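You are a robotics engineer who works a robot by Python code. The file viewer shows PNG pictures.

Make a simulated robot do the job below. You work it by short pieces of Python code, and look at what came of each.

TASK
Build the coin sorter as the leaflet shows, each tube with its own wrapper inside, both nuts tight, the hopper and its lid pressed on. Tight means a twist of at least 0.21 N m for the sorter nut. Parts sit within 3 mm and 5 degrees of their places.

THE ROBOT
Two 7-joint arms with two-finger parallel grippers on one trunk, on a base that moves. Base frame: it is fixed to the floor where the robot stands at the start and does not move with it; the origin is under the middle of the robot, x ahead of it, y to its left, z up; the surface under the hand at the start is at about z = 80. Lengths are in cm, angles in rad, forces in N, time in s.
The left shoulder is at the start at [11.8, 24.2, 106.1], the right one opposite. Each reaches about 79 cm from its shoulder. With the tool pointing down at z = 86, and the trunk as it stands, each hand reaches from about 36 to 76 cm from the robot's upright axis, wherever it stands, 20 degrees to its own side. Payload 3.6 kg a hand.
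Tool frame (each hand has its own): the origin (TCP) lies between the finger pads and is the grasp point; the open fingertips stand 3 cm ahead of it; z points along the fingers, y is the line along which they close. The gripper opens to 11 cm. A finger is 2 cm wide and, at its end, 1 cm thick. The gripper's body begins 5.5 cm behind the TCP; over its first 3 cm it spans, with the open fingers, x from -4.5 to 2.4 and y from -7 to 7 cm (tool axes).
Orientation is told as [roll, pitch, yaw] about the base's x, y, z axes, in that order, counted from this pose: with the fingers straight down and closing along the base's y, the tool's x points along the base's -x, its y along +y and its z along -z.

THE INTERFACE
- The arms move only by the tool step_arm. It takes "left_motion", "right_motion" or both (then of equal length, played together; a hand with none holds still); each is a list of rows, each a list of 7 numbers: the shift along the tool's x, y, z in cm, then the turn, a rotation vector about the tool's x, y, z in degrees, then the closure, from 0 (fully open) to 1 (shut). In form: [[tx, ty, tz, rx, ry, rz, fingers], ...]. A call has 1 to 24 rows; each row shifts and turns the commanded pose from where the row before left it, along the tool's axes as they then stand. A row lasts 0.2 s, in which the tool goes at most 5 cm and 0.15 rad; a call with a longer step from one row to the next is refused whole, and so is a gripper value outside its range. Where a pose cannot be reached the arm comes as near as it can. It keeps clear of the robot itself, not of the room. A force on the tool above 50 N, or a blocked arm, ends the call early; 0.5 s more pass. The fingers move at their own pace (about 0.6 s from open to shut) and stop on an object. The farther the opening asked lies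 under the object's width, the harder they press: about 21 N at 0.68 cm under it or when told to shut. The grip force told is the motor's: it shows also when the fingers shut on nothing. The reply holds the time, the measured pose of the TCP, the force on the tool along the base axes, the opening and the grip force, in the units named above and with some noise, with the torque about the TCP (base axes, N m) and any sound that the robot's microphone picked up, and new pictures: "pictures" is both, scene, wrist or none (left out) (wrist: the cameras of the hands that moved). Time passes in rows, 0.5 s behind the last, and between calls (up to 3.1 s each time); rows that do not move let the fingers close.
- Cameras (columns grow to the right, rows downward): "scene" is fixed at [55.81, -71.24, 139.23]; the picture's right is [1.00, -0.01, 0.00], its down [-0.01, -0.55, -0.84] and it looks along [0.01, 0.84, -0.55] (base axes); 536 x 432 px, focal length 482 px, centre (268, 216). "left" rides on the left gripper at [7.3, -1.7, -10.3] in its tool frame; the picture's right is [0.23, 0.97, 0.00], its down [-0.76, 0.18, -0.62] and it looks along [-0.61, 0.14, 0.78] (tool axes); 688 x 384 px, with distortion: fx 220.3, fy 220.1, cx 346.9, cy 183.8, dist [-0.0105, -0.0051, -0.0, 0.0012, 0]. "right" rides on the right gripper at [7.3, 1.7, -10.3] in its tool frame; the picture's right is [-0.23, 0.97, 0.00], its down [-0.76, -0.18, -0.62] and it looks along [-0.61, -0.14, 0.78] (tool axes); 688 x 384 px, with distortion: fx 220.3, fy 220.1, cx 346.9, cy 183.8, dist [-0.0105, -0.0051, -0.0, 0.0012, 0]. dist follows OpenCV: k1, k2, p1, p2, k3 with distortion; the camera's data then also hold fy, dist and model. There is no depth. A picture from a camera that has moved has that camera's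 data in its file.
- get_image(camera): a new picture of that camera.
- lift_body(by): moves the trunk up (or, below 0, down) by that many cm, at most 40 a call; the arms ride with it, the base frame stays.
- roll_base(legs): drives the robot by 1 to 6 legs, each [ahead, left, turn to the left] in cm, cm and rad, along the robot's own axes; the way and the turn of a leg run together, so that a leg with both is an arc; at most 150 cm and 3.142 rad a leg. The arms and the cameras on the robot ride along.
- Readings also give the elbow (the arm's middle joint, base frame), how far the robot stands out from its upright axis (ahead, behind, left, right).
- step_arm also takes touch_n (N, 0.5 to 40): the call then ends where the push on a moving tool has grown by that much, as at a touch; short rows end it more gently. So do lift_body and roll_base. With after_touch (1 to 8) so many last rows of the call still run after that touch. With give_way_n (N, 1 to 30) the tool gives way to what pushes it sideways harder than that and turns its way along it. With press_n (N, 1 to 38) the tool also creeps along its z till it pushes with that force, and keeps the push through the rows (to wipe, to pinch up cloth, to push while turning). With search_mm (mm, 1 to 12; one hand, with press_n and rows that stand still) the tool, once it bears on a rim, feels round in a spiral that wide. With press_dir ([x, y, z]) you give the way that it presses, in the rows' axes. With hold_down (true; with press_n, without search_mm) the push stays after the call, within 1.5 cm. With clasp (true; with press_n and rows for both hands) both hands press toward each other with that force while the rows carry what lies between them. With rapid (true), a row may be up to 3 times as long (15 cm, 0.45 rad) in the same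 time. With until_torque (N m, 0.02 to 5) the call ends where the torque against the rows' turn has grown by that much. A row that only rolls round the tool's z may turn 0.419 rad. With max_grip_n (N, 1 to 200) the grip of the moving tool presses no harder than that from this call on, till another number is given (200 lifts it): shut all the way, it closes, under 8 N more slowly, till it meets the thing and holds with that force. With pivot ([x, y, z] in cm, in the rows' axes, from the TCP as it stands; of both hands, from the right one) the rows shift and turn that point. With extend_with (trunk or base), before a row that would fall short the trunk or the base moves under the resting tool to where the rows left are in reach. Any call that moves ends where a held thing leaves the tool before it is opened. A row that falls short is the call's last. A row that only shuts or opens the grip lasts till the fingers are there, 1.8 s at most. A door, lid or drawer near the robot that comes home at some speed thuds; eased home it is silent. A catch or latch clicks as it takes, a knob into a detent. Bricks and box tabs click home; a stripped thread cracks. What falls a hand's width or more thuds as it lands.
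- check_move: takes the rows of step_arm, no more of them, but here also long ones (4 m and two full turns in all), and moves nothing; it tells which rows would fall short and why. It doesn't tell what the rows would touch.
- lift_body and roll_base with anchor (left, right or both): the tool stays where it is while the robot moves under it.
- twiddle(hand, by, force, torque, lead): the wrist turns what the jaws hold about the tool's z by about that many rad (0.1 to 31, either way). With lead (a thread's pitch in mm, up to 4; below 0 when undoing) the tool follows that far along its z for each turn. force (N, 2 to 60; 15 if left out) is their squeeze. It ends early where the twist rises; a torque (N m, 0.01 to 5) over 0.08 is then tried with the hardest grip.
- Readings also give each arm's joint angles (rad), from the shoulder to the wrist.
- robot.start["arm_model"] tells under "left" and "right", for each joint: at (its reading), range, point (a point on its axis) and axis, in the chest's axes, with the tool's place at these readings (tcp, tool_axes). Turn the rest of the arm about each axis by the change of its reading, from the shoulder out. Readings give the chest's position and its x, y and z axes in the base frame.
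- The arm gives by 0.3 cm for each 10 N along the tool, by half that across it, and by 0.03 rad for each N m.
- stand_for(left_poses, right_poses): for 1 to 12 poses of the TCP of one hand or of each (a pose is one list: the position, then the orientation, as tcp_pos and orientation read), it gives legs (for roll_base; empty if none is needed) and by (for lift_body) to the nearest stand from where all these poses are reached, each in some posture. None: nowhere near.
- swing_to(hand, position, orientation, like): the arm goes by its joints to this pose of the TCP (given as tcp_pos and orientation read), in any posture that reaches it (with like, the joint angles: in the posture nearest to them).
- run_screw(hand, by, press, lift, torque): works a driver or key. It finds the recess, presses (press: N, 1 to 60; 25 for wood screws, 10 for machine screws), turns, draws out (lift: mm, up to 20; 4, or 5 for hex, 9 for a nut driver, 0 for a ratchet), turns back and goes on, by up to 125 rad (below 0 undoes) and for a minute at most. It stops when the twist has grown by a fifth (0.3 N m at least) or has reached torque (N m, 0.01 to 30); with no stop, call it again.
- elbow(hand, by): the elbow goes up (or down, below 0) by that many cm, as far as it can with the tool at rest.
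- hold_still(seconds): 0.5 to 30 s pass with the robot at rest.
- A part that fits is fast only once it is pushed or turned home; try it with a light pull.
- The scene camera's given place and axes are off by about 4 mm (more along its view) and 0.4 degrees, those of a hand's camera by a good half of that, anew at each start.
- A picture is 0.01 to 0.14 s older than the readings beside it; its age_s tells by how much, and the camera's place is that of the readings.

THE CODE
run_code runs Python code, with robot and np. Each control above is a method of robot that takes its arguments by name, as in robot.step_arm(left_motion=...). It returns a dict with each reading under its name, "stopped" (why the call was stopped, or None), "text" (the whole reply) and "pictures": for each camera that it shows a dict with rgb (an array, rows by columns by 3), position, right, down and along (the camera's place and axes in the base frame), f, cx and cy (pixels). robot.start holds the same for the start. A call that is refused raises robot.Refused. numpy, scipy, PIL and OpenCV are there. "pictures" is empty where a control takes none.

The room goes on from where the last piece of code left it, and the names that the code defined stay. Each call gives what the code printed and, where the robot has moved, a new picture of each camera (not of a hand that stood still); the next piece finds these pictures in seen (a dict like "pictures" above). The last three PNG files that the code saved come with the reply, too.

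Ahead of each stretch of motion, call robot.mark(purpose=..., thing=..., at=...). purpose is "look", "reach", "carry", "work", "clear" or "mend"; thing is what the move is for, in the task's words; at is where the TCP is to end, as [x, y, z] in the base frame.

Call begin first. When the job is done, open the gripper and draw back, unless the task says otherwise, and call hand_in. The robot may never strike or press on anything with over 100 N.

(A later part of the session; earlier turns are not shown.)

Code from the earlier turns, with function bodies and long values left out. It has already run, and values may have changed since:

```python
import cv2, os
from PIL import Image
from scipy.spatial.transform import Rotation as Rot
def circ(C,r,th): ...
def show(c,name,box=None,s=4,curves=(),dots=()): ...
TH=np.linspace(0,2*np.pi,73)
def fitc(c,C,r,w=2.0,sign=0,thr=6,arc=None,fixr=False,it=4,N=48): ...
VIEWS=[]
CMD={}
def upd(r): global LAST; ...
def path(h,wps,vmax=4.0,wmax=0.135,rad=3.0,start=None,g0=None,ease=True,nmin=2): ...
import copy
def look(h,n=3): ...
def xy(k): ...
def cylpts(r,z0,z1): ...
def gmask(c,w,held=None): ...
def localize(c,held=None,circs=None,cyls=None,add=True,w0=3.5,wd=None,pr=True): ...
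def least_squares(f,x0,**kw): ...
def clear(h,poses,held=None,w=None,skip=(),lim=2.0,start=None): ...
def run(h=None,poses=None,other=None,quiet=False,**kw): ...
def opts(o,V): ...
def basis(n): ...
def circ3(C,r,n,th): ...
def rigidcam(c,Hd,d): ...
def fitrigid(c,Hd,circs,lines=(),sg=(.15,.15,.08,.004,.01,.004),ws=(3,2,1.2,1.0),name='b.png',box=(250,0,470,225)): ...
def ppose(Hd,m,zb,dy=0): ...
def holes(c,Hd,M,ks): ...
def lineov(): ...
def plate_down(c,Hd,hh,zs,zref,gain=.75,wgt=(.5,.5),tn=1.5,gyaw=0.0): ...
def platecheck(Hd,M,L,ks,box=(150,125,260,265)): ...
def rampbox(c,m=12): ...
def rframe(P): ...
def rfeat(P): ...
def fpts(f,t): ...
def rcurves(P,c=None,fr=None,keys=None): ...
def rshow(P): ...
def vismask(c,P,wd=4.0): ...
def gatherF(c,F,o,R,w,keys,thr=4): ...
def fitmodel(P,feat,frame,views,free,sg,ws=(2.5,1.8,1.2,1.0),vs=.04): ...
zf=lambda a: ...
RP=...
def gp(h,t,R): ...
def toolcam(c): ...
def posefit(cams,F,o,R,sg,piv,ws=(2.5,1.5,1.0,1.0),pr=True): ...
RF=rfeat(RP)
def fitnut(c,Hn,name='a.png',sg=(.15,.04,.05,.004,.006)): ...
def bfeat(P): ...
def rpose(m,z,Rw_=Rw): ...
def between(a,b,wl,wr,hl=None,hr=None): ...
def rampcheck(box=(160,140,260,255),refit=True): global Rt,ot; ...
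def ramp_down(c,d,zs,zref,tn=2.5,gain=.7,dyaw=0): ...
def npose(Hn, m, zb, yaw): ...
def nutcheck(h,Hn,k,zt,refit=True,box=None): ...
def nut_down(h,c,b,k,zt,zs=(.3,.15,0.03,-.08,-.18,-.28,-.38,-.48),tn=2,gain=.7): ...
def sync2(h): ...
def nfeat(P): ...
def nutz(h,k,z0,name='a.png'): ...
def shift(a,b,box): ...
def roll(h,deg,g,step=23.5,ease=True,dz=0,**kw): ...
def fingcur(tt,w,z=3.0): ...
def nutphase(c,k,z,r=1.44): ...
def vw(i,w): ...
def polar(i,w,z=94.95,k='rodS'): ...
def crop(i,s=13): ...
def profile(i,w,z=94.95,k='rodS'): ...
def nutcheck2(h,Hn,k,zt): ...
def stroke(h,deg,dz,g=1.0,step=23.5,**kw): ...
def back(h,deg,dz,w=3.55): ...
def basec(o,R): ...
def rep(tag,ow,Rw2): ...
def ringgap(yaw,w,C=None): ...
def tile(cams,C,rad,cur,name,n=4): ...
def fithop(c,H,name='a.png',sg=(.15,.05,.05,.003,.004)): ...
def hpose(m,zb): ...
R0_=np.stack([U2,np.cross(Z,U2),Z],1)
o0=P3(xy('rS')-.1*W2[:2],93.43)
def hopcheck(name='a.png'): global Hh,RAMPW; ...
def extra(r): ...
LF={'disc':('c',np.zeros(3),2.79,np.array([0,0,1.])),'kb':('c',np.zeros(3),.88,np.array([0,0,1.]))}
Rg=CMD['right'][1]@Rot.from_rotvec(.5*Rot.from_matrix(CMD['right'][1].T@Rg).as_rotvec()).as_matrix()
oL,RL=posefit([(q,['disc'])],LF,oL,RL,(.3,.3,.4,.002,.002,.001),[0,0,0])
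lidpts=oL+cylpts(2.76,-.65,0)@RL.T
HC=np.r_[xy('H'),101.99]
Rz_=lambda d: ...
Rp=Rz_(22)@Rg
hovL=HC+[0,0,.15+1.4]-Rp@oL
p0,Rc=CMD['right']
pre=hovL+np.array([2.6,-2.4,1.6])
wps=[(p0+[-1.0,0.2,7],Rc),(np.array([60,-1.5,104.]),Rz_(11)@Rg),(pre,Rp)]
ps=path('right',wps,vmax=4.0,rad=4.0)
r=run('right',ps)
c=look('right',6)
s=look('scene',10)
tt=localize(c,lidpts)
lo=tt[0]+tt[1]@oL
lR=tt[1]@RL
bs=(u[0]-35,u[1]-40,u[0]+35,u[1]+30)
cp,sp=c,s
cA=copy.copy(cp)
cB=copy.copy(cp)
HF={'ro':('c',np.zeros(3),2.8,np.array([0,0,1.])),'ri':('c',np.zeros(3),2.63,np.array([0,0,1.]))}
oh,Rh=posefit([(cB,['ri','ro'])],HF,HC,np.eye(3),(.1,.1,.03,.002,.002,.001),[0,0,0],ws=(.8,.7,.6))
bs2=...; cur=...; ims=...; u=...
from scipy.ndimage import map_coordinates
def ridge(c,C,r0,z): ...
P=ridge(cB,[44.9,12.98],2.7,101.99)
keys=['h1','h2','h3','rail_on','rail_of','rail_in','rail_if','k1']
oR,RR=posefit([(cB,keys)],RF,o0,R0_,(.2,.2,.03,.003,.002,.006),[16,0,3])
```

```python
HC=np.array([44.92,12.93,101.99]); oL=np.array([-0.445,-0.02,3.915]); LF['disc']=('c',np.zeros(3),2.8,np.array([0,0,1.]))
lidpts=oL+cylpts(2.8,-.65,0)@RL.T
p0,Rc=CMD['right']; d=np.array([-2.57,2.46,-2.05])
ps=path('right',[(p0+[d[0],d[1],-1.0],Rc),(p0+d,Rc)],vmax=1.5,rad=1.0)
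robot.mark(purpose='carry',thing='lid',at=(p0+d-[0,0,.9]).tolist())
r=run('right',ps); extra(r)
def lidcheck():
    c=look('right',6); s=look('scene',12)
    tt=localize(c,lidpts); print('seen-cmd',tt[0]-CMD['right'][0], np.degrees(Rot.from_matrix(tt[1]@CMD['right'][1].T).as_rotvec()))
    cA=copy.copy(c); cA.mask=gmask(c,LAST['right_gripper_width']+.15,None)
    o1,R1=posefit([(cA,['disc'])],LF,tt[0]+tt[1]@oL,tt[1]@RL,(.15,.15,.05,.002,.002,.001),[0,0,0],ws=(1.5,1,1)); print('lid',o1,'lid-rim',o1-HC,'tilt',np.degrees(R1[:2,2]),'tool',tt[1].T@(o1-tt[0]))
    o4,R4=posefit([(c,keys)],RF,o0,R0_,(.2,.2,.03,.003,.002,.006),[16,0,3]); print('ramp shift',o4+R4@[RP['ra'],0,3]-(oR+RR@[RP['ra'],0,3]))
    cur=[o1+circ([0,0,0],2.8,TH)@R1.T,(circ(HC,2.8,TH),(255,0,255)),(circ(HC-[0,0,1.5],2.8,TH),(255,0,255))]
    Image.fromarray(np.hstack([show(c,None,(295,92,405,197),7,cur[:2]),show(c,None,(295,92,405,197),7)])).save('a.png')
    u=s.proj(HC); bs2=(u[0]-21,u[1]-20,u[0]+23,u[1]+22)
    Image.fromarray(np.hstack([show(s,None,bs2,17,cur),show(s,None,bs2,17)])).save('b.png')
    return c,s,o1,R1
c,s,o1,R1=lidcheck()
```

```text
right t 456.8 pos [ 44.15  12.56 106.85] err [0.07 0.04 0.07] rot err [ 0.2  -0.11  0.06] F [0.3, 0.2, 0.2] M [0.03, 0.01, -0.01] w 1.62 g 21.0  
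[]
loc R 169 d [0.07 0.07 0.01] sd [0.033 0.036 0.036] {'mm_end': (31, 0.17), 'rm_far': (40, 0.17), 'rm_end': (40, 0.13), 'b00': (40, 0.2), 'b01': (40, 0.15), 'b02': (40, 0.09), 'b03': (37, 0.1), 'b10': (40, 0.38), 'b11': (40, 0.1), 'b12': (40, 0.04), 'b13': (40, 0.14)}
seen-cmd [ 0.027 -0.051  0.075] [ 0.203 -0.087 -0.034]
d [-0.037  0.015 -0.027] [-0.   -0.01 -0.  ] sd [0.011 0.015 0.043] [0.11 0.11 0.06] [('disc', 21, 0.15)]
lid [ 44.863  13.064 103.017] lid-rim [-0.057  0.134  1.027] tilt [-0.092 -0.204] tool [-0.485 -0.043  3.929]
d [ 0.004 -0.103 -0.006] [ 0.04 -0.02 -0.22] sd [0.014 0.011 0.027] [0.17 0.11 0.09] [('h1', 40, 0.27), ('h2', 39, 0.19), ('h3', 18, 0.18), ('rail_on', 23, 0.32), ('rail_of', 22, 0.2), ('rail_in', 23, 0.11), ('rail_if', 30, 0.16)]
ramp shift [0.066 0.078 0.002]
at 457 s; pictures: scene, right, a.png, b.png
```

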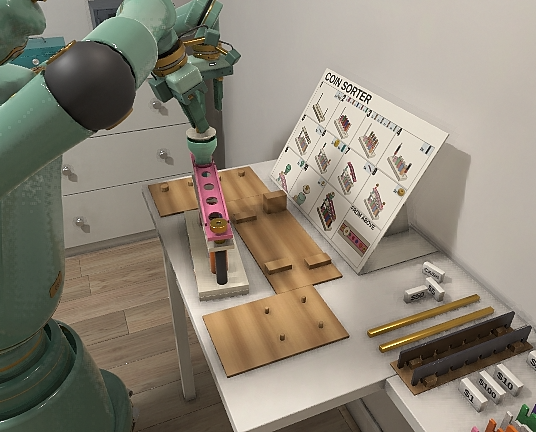

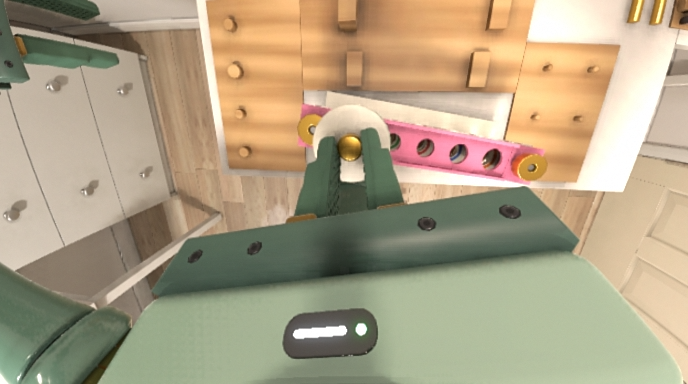

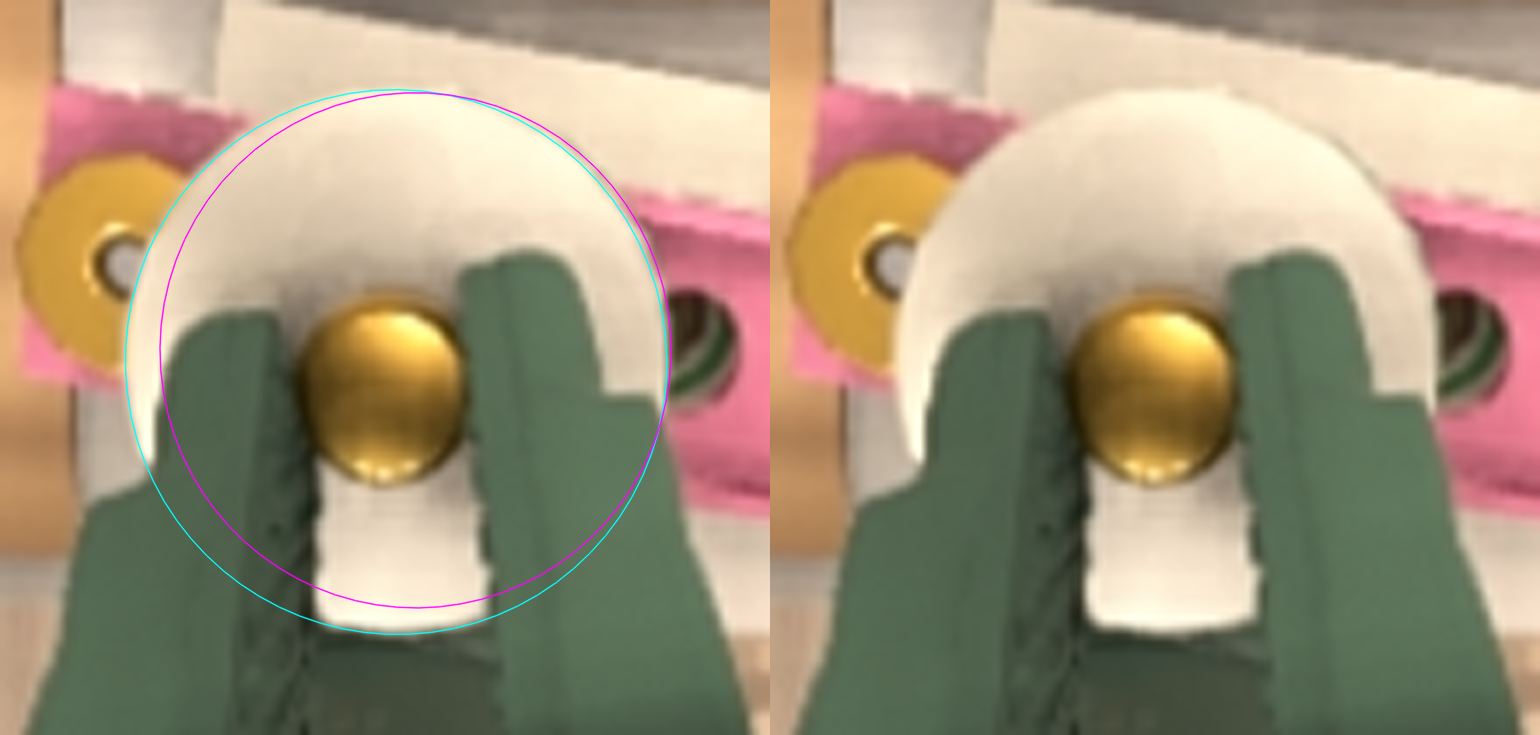

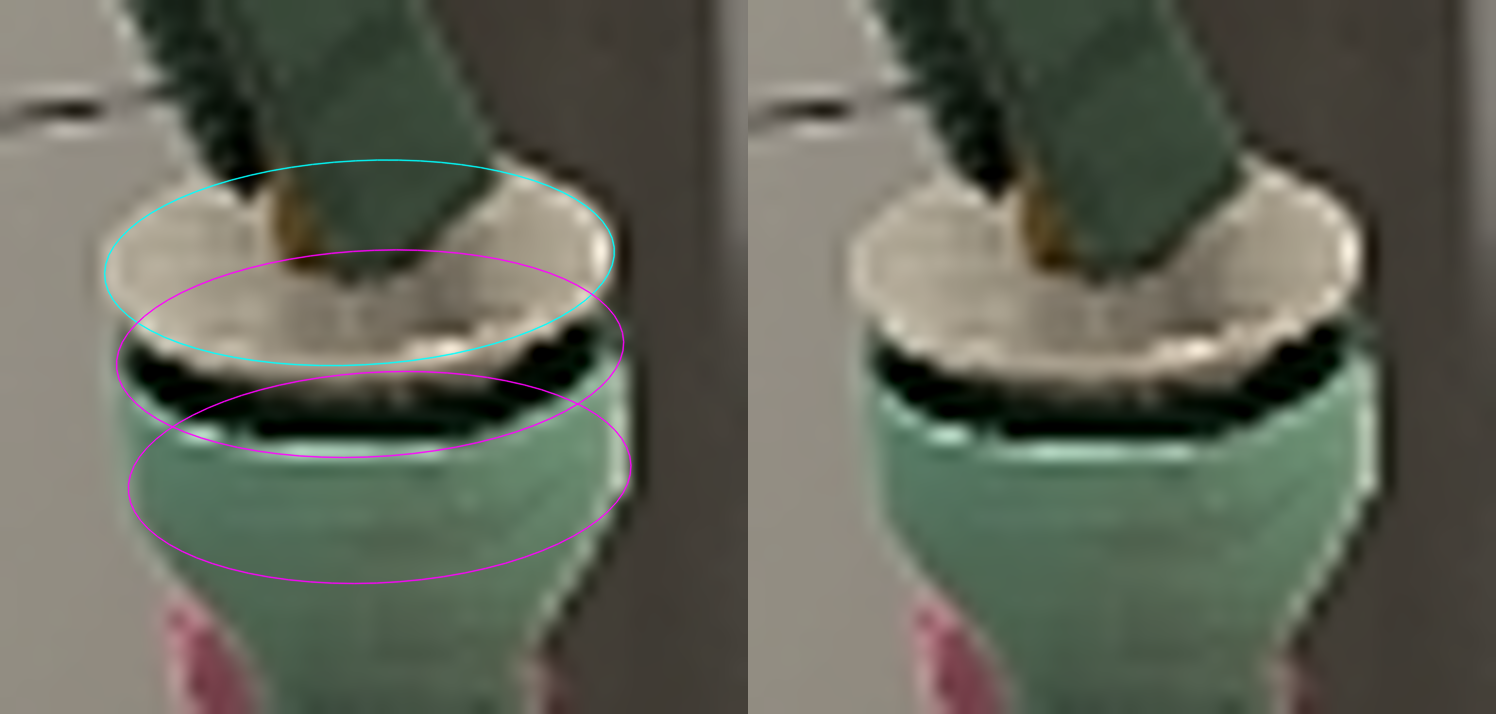

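```python
p0,Rc=CMD['right']; cor=np.array([0.055,-0.075,0])
zs=[-.15,-.3,-.42,-.54,-.66,-.78,-.9,-1.0,-1.1,-1.2]
ps=[(p0+cor*min(1,(i+1)/2)+[0,0,z],Rc,1.0) for i,z in enumerate(zs)]
robot.mark(purpose='work',thing='lid',at=(p0+cor+[0,0,-.9]).tolist())
r=run('right',ps,touch_n=4); extra(r); print(r['stopped'], CMD['right'][0]-p0)
c,s,o1,R1=lidcheck()
```

```text
right t 459.1 pos [ 44.12  12.36 106.16] err [-0.01 -0.09  0.  ] rot err [ 0.09 -0.13 -0.01] F [-0.8, -0.6, 1.3] M [-0.02, 0.01, -0.02] w 1.62 g 20.8 STOP stopped in row 9 (right hand): the force on the tool changed by as much as was asked; the commanded pose now lies on the row's line, as far along as the tool got
[]
stopped in row 9 (right hand): the force on the tool changed by as much as was asked; the commanded pose now lies on the row's line, as far along as the tool got [ 0.055 -0.075 -0.624]
loc R 171 d [ 0.01 -0.04  0.02] sd [0.033 0.035 0.036] {'mm_end': (29, 0.12), 'rm_far': (40, 0.33), 'rm_end': (40, 0.12), 'b00': (40, 0.08), 'b01': (40, 0.12), 'b02': (40, 0.28), 'b03': (40, 0.1), 'b10': (40, 0.09), 'b11': (40, 0.25), 'b12': (40, 0.04), 'b13': (40, 0.19)}
seen-cmd [ 0.021 -0.073 -0.028] [ 0.133 -0.133 -0.024]
d [-0.042  0.013 -0.021] [-0. -0. -0.] sd [0.012 0.016 0.043] [0.11 0.11 0.06] [('disc', 22, 0.25)]
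lid [ 44.911  12.958 102.296] lid-rim [-0.009  0.028  0.306] tilt [-0.137 -0.133] tool [-0.488 -0.042  3.921]
d [ 0.004 -0.085 -0.012] [ 0.03 -0.04 -0.22] sd [0.013 0.011 0.027] [0.17 0.11 0.08] [('h1', 39, 0.21), ('h2', 37, 0.12), ('h3', 17, 0.12), ('rail_on', 22, 0.33), ('rail_of', 26, 0.19), ('rail_in', 23, 0.09), ('rail_if', 30, 0.17)]
ramp shift [ 0.048  0.075 -0.002]
at 459 s; pictures: scene, right, a.png, b.png
```

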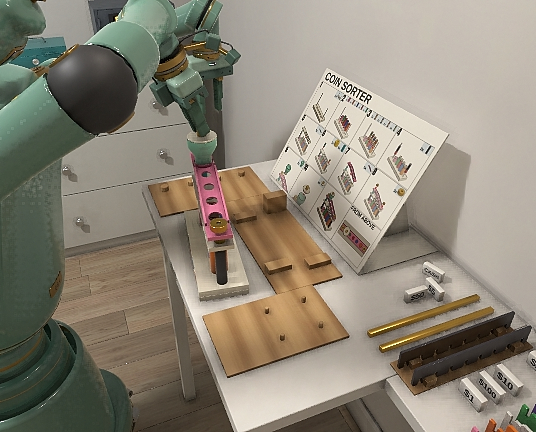

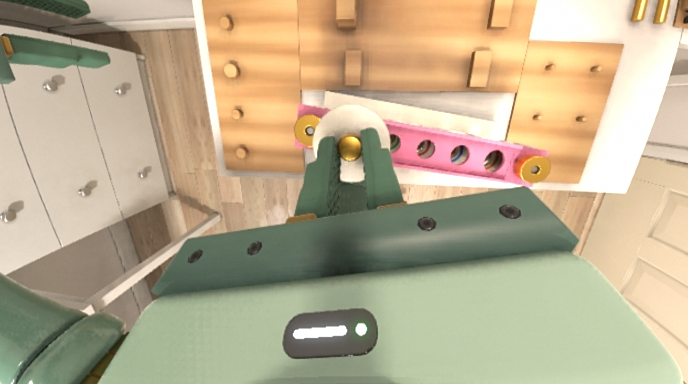

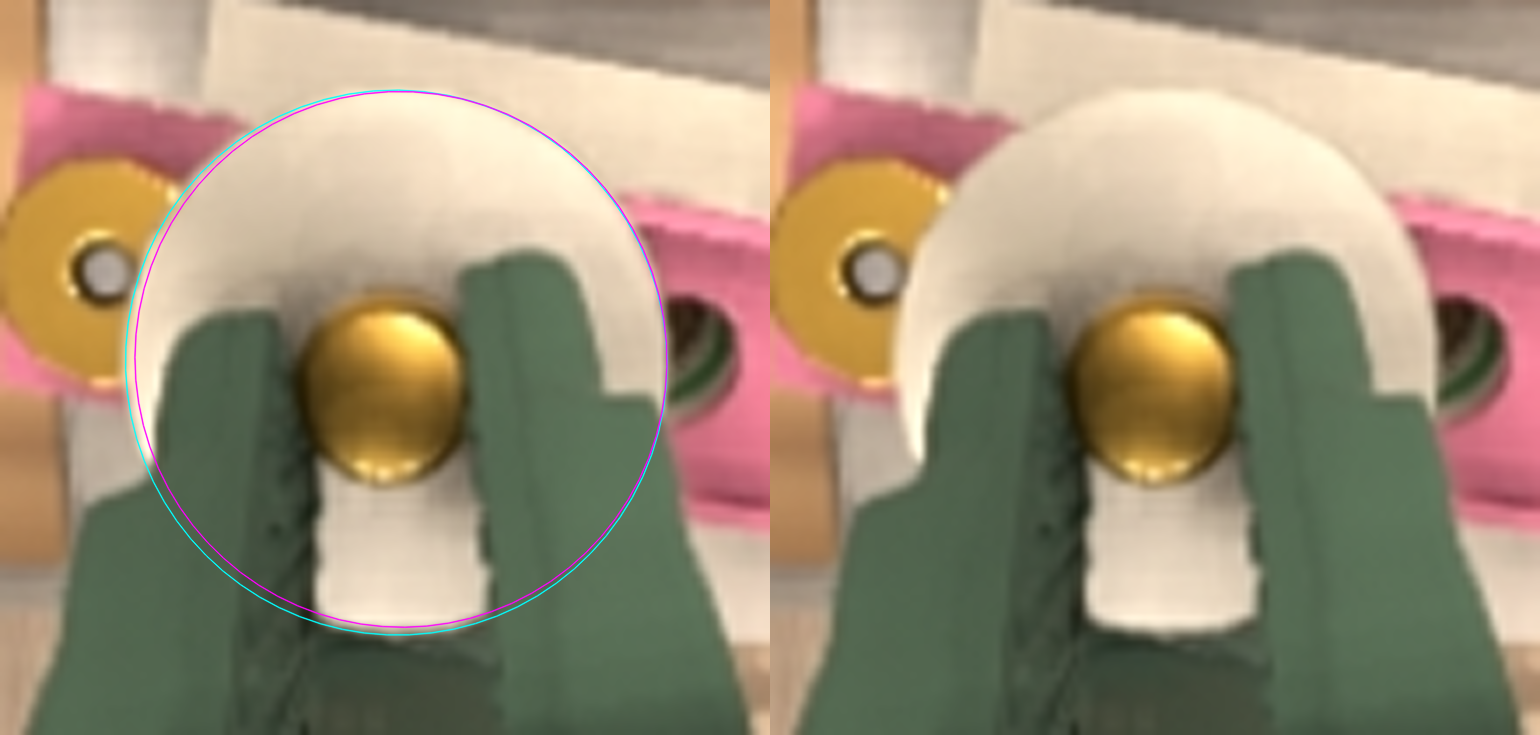

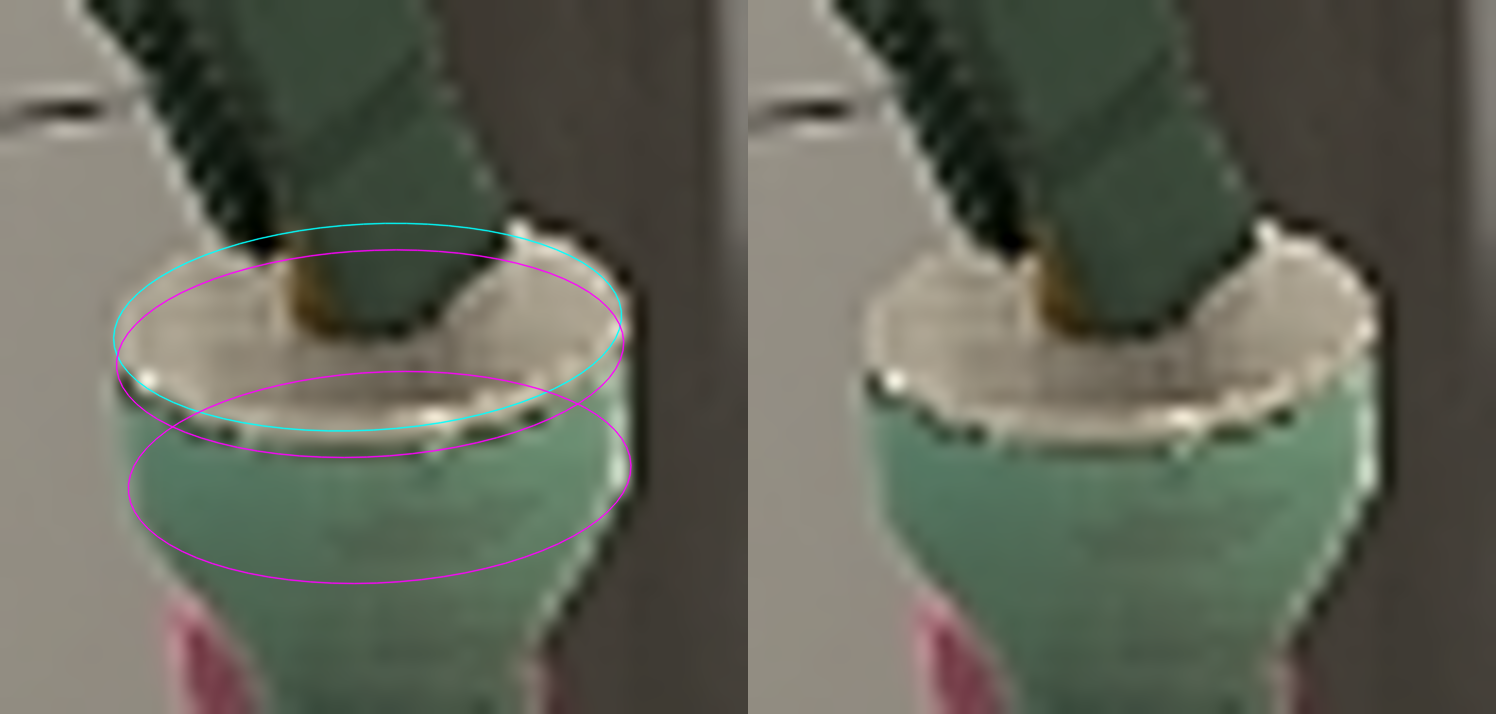

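```python
p1,Rc=CMD['right']
zs=[-.1,-.2,-.3,-.38,-.46,-.54,-.62,-.7]
ps=[(p1+np.array([0.03,0.02,0])*(-z/.7)+[0,0,z],Rc,1.0) for z in zs]
robot.mark(purpose='work',thing='lid',at=(p1+[0,0,-.2]).tolist())
r=run('right',ps,touch_n=12); extra(r); print(r['stopped'], CMD['right'][0]-p1)
c,s,o1,R1=lidcheck()
```

```text
right t 460.8 pos [ 44.09  12.45 105.97] err [-0.07 -0.02  0.51] rot err [ 0.38 -0.45  0.11] F [-2.1, -1.3, 12.8] M [0.01, -0.06, -0.02] w 1.62 g 20.4  
['heard: snap']
None [ 0.03  0.02 -0.7 ]
loc R 173 d [ 0.09  0.05 -0.01] sd [0.032 0.036 0.036] {'mm_end': (30, 0.11), 'rm_far': (40, 0.09), 'rm_end': (40, 0.14), 'b00': (40, 0.19), 'b01': (40, 0.12), 'b02': (38, 0.19), 'b03': (38, 0.12), 'b10': (40, 0.6), 'b11': (40, 0.14), 'b12': (40, 0.14), 'b13': (40, 0.19)}
seen-cmd [-0.082 -0.118  0.533] [ 0.368 -0.442  0.018]
d [-0.048  0.001 -0.006] [-0. -0. -0.] sd [0.011 0.015 0.043] [0.11 0.11 0.06] [('disc', 22, 0.17)]
lid [ 44.857  12.937 102.178] lid-rim [-0.063  0.007  0.188] tilt [-0.444 -0.367] tool [-0.49  -0.032  3.904]
d [ 0.003 -0.08  -0.014] [ 0.03 -0.05 -0.26] sd [0.014 0.01  0.027] [0.17 0.11 0.09] [('h1', 39, 0.24), ('h2', 40, 0.26), ('h3', 17, 0.11), ('rail_on', 22, 0.36), ('rail_of', 24, 0.18), ('rail_in', 23, 0.13), ('rail_if', 30, 0.13)]
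ramp shift [ 0.045  0.073 -0.004]
at 461 s; pictures: scene, a.png, b.png
```

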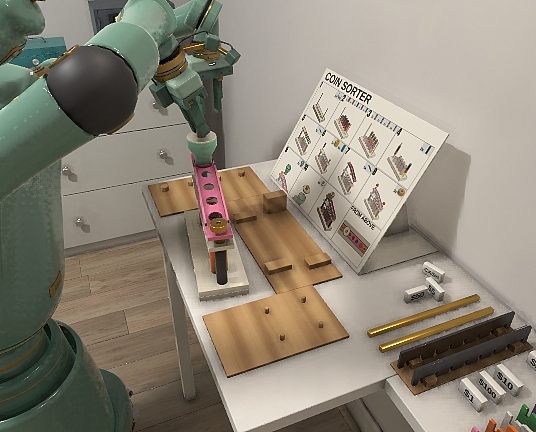

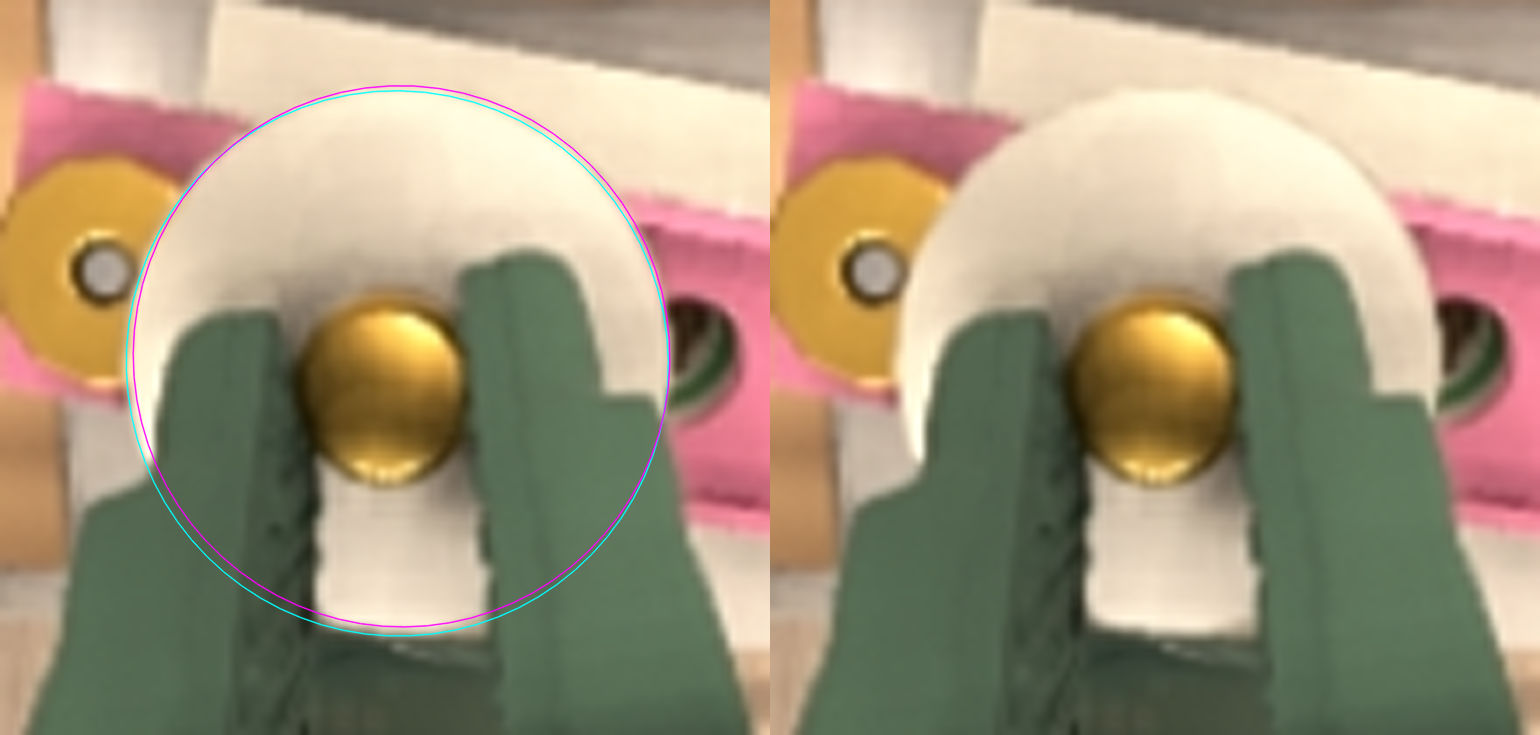

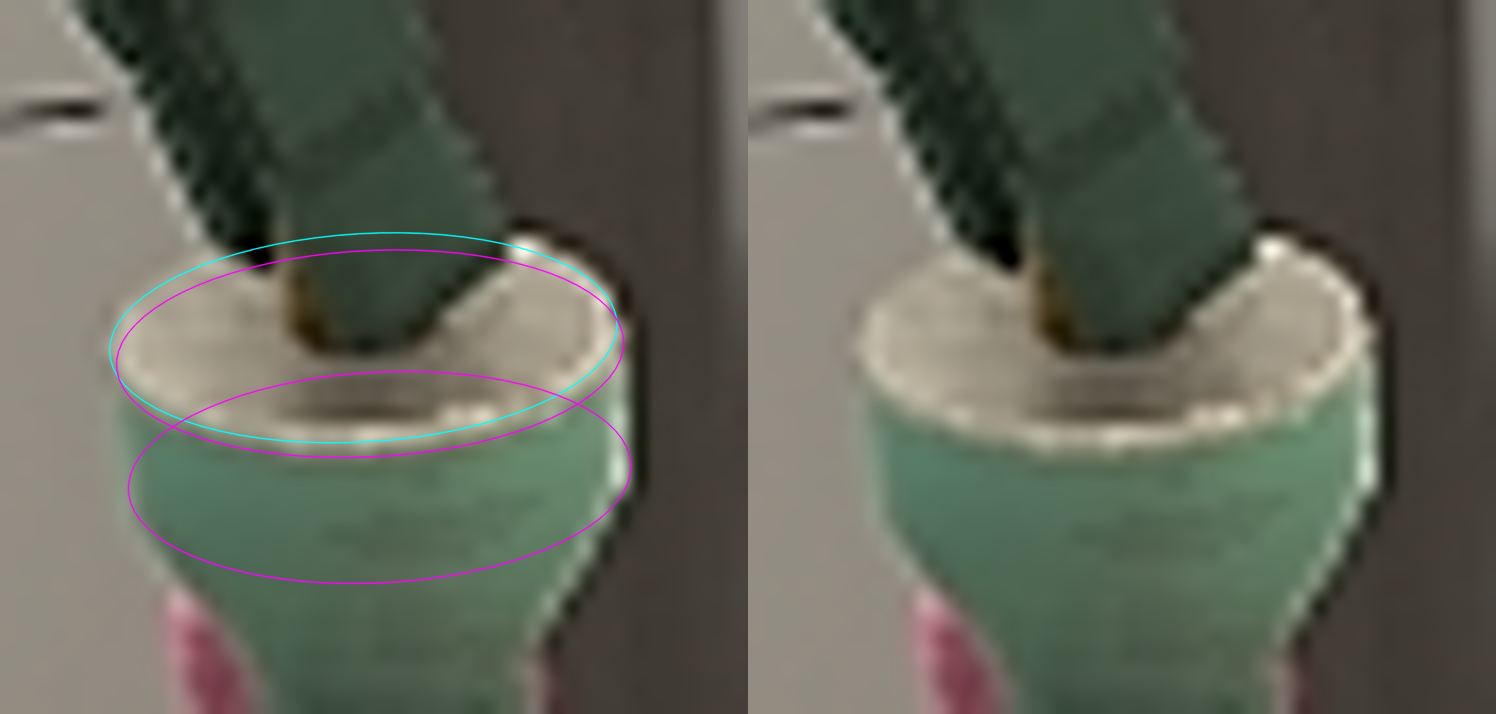

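```python
p2,Rc=CMD['right']
tg=p2+[-0.05,-0.03,0.58]
ps=[(p2+(tg-p2)*f,Rc,1.0) for f in (.35,.7,.9,1,1,1,1)]
robot.mark(purpose='work',thing='lid',at=tg.tolist())
r=run('right',ps); extra(r); print(r.get('right_mean force'))
c,s,o1,R1=lidcheck()
```

```text
right t 462.3 pos [ 44.11  12.43 106.04] err [-0.   -0.01  0.  ] rot err [ 0.19 -0.22  0.07] F [-1.4, -0.8, 0.3] M [0.01, -0.01, 0.01] w 1.62 g 20.4  
[]
[-1.78, -0.75, 0.51]
loc R 175 d [0.06 0.03 0.04] sd [0.033 0.036 0.037] {'mm_end': (29, 0.11), 'rm_far': (40, 0.12), 'rm_end': (40, 0.12), 'b00': (40, 0.55), 'b01': (40, 0.12), 'b02': (39, 0.25), 'b03': (40, 0.09), 'b10': (40, 0.15), 'b11': (40, 0.19), 'b12': (40, 0.28), 'b13': (40, 0.3)}
seen-cmd [-0.023 -0.073 -0.026] [ 0.211 -0.198 -0.006]
d [-0.043  0.002 -0.021] [-0.   -0.01 -0.  ] sd [0.012 0.015 0.042] [0.11 0.11 0.06] [('disc', 22, 0.17)]
lid [ 44.855  12.944 102.18 ] lid-rim [-0.065  0.014  0.19 ] tilt [-0.202 -0.211] tool [-0.491 -0.032  3.919]
d [ 0.015 -0.075 -0.004] [ 0.04 -0.02 -0.19] sd [0.013 0.011 0.027] [0.17 0.11 0.08] [('h1', 37, 0.22), ('h2', 40, 0.15), ('h3', 18, 0.1), ('rail_on', 22, 0.3), ('rail_of', 24, 0.21), ('rail_in', 23, 0.13), ('rail_if', 30, 0.19)]
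ramp shift [0.034 0.082 0.004]
at 462 s; pictures: scene, a.png, b.png
```

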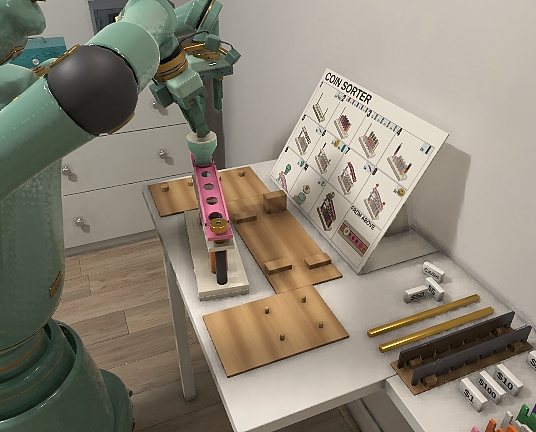

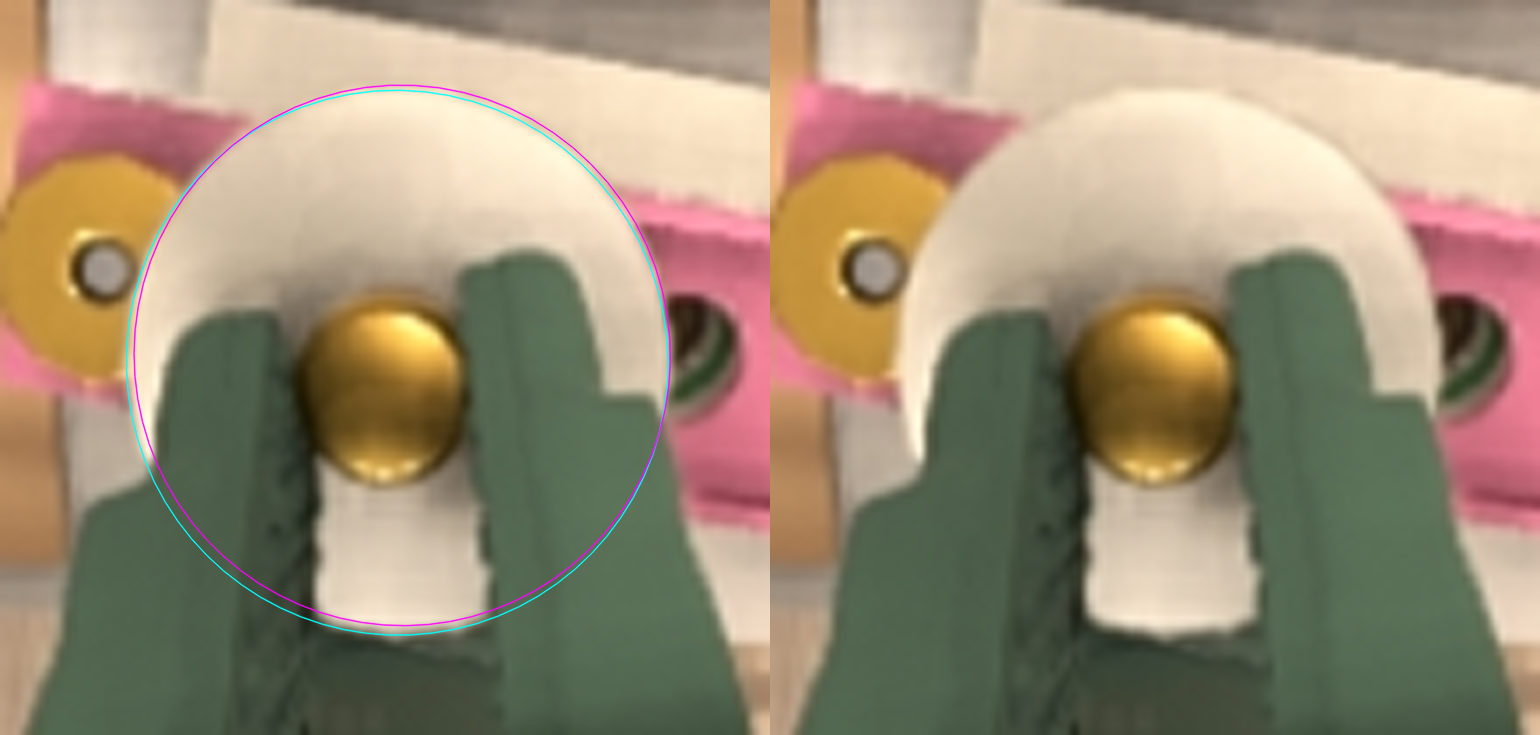

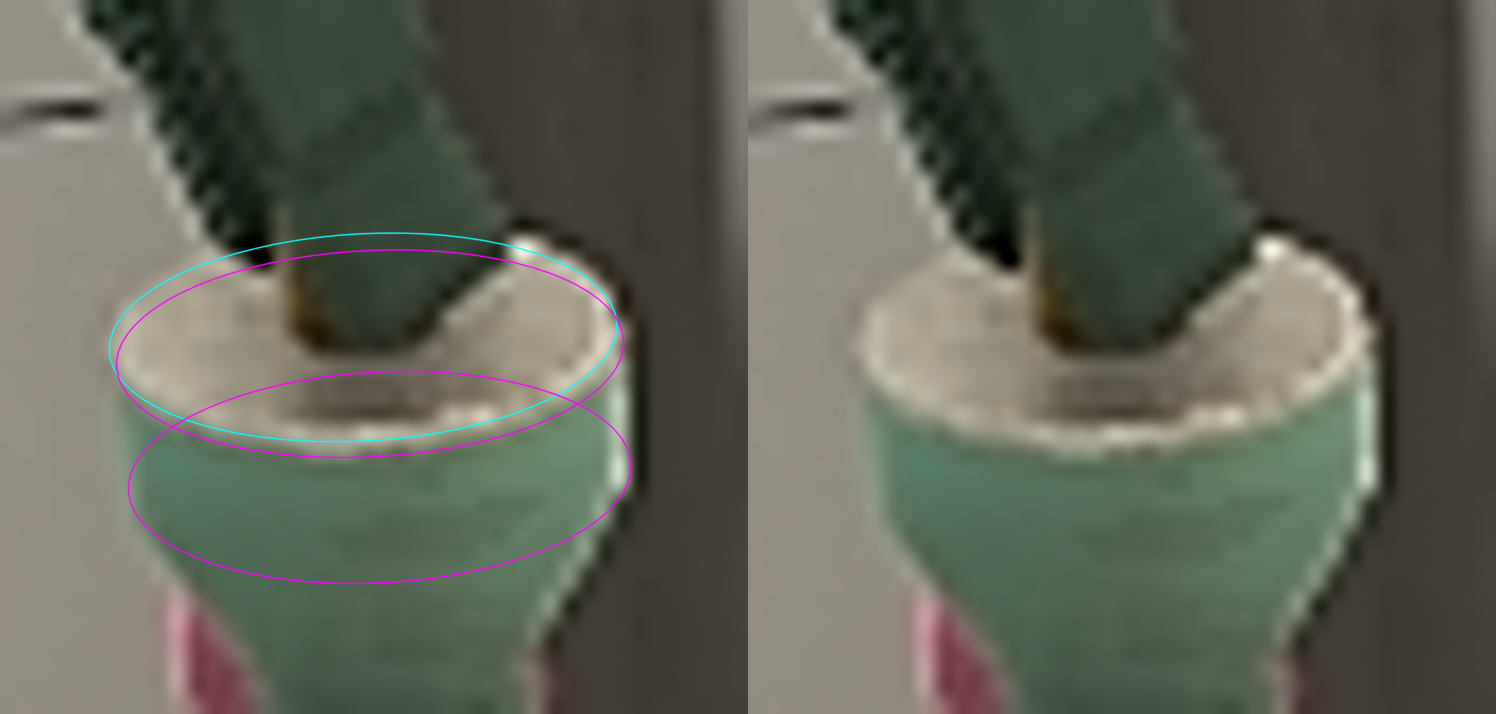

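```python
p3,Rc=CMD['right']
tg=p3+[-0.04,-0.02,0.09]
ps=[(p3+(tg-p3)*f,Rc,1.0) for f in (.5,1,1,1,1)]
robot.mark(purpose='work',thing='lid',at=tg.tolist())
r=run('right',ps); extra(r); print(r.get('right_mean force'))
c,s,o1,R1=lidcheck()
```

```text
right t 463.4 pos [ 44.1   12.43 105.99] err [ 0.03  0.01 -0.14] rot err [ 0.18  0.01 -0.  ] F [0.2, -1.0, -1.3] M [-0.03, 0.04, -0.02] w 1.62 g 21.0  
['heard: pop']
[-0.73, -0.29, -0.25]
loc R 177 d [ 0.07 -0.01 -0.09] sd [0.033 0.038 0.037] {'mm_end': (29, 0.15), 'rm_far': (40, 0.08), 'rm_end': (40, 0.11), 'b00': (35, 0.77), 'b01': (40, 0.1), 'b02': (39, 0.24), 'b03': (39, 0.15), 'b10': (40, 0.7), 'b11': (40, 0.26), 'b12': (40, 0.33), 'b13': (40, 0.21)}
seen-cmd [ 0.095 -0.045 -0.066] [ 0.178 -0.023 -0.026]
d [-0.042  0.005 -0.023] [-0. -0. -0.] sd [0.011 0.015 0.041] [0.11 0.11 0.06] [('disc', 22, 0.17)]
lid [ 44.921  12.952 102.225] lid-rim [0.001 0.022 0.235] tilt [-0.027 -0.177] tool [-0.49  -0.034  3.922]
d [-0.008 -0.088 -0.005] [ 0.03 -0.03 -0.21] sd [0.014 0.011 0.027] [0.17 0.11 0.09] [('h1', 37, 0.23), ('h2', 40, 0.23), ('h3', 18, 0.12), ('rail_on', 22, 0.34), ('rail_of', 26, 0.22), ('rail_in', 23, 0.13), ('rail_if', 30, 0.19)]
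ramp shift [0.053 0.063 0.004]
at 463 s; pictures: scene, a.png, b.png
```

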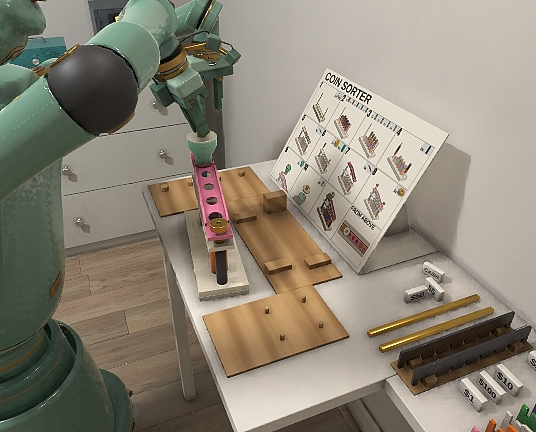

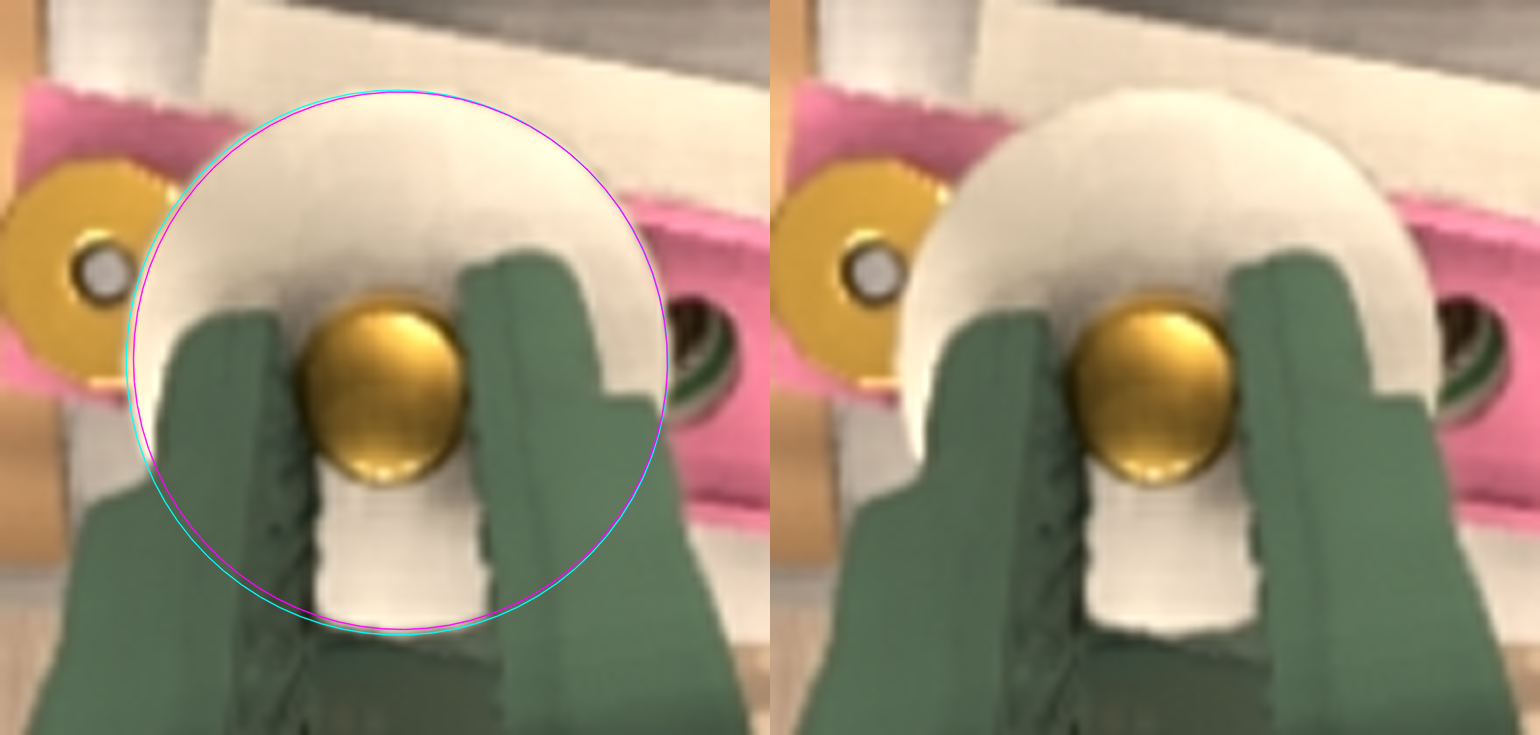

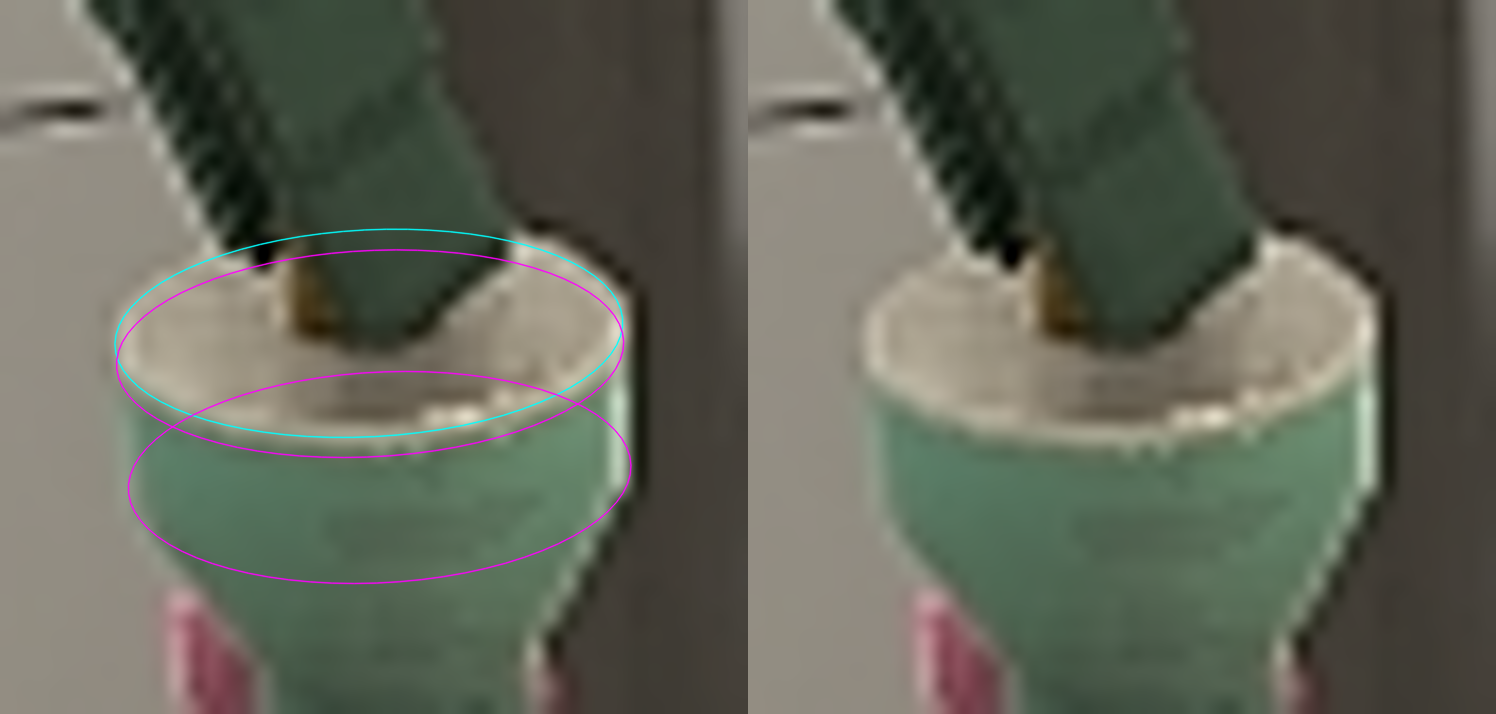

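```python
print(r['text'])
ids=[k for k in range(168,179) if VIEWS[k].nm=='S']; print(ids)
u=s.proj(HC-[0,0,2.5]); x0,y0=int(u[0])-24,int(u[1])-30
crop=lambda k:VIEWS[k].rgb[y0:y0+60,x0:x0+48].astype(float)
row1=[cv2.resize(np.uint8(crop(k)),None,fx=6,fy=6,interpolation=cv2.INTER_CUBIC) for k in ids[1:]]
row2=[cv2.resize(np.uint8(np.clip(128+3*(crop(k)-crop(ids[0])),0,255)),None,fx=6,fy=6,interpolation=cv2.INTER_NEAREST) for k in ids[1:]]
Image.fromarray(np.vstack([np.hstack(row1),np.hstack(row2)])).save('a.png')
```

```text
clock: 463.4
left_tcp_pos: [43.92, 40.06, 99.95]
left_orientation: [0.003, -0.002, 2.189]
left_wrist_force: [0.0, -0.2, -1.3]
left_mean force: [0.09, 0.11, 0.05]
left_moment: [0.0, 0.03, 0.0]
left_gripper_width: 3.43
left_grip_force: 0.1
left_joint angles: [2.101, 1.361, -1.429, 1.974, 2.735, -2.457, -2.492]
left_elbow: [20.63, 53.98, 108.91]
right_tcp_pos: [44.05, 12.43, 105.99]
right_orientation: [-0.004, 0.367, -2.534]
right_wrist_force: [0.2, -1.0, -1.3]
right_mean force: [-0.73, -0.29, -0.25]
right_moment: [-0.03, 0.04, -0.02]
right_gripper_width: 1.62
right_grip_force: 21.0
right_joint angles: [2.398, -0.026, -1.541, 1.614, -1.834, 1.646, 0.576]
right_elbow: [38.2, -20.4, 122.36]
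right joints allow a turn about the tool's z of: [2.967, -3.491]
trunk travel left (down, up): [-18.1, 58.2]
robot x, y, heading: [-0.06, 0.18, -0.001]
stands out: [52.1, 27.0, 60.7, 29.6]
chest position: [10.05, 0.05, 106.7]
chest axes: [[0.9617, -0.0001, -0.2742], [0.0, 1.0, -0.0002], [0.2742, 0.0002, 0.9617]]
heard: pop
[168, 170, 172, 174, 176, 178]
at 463 s; pictures: a.png
```

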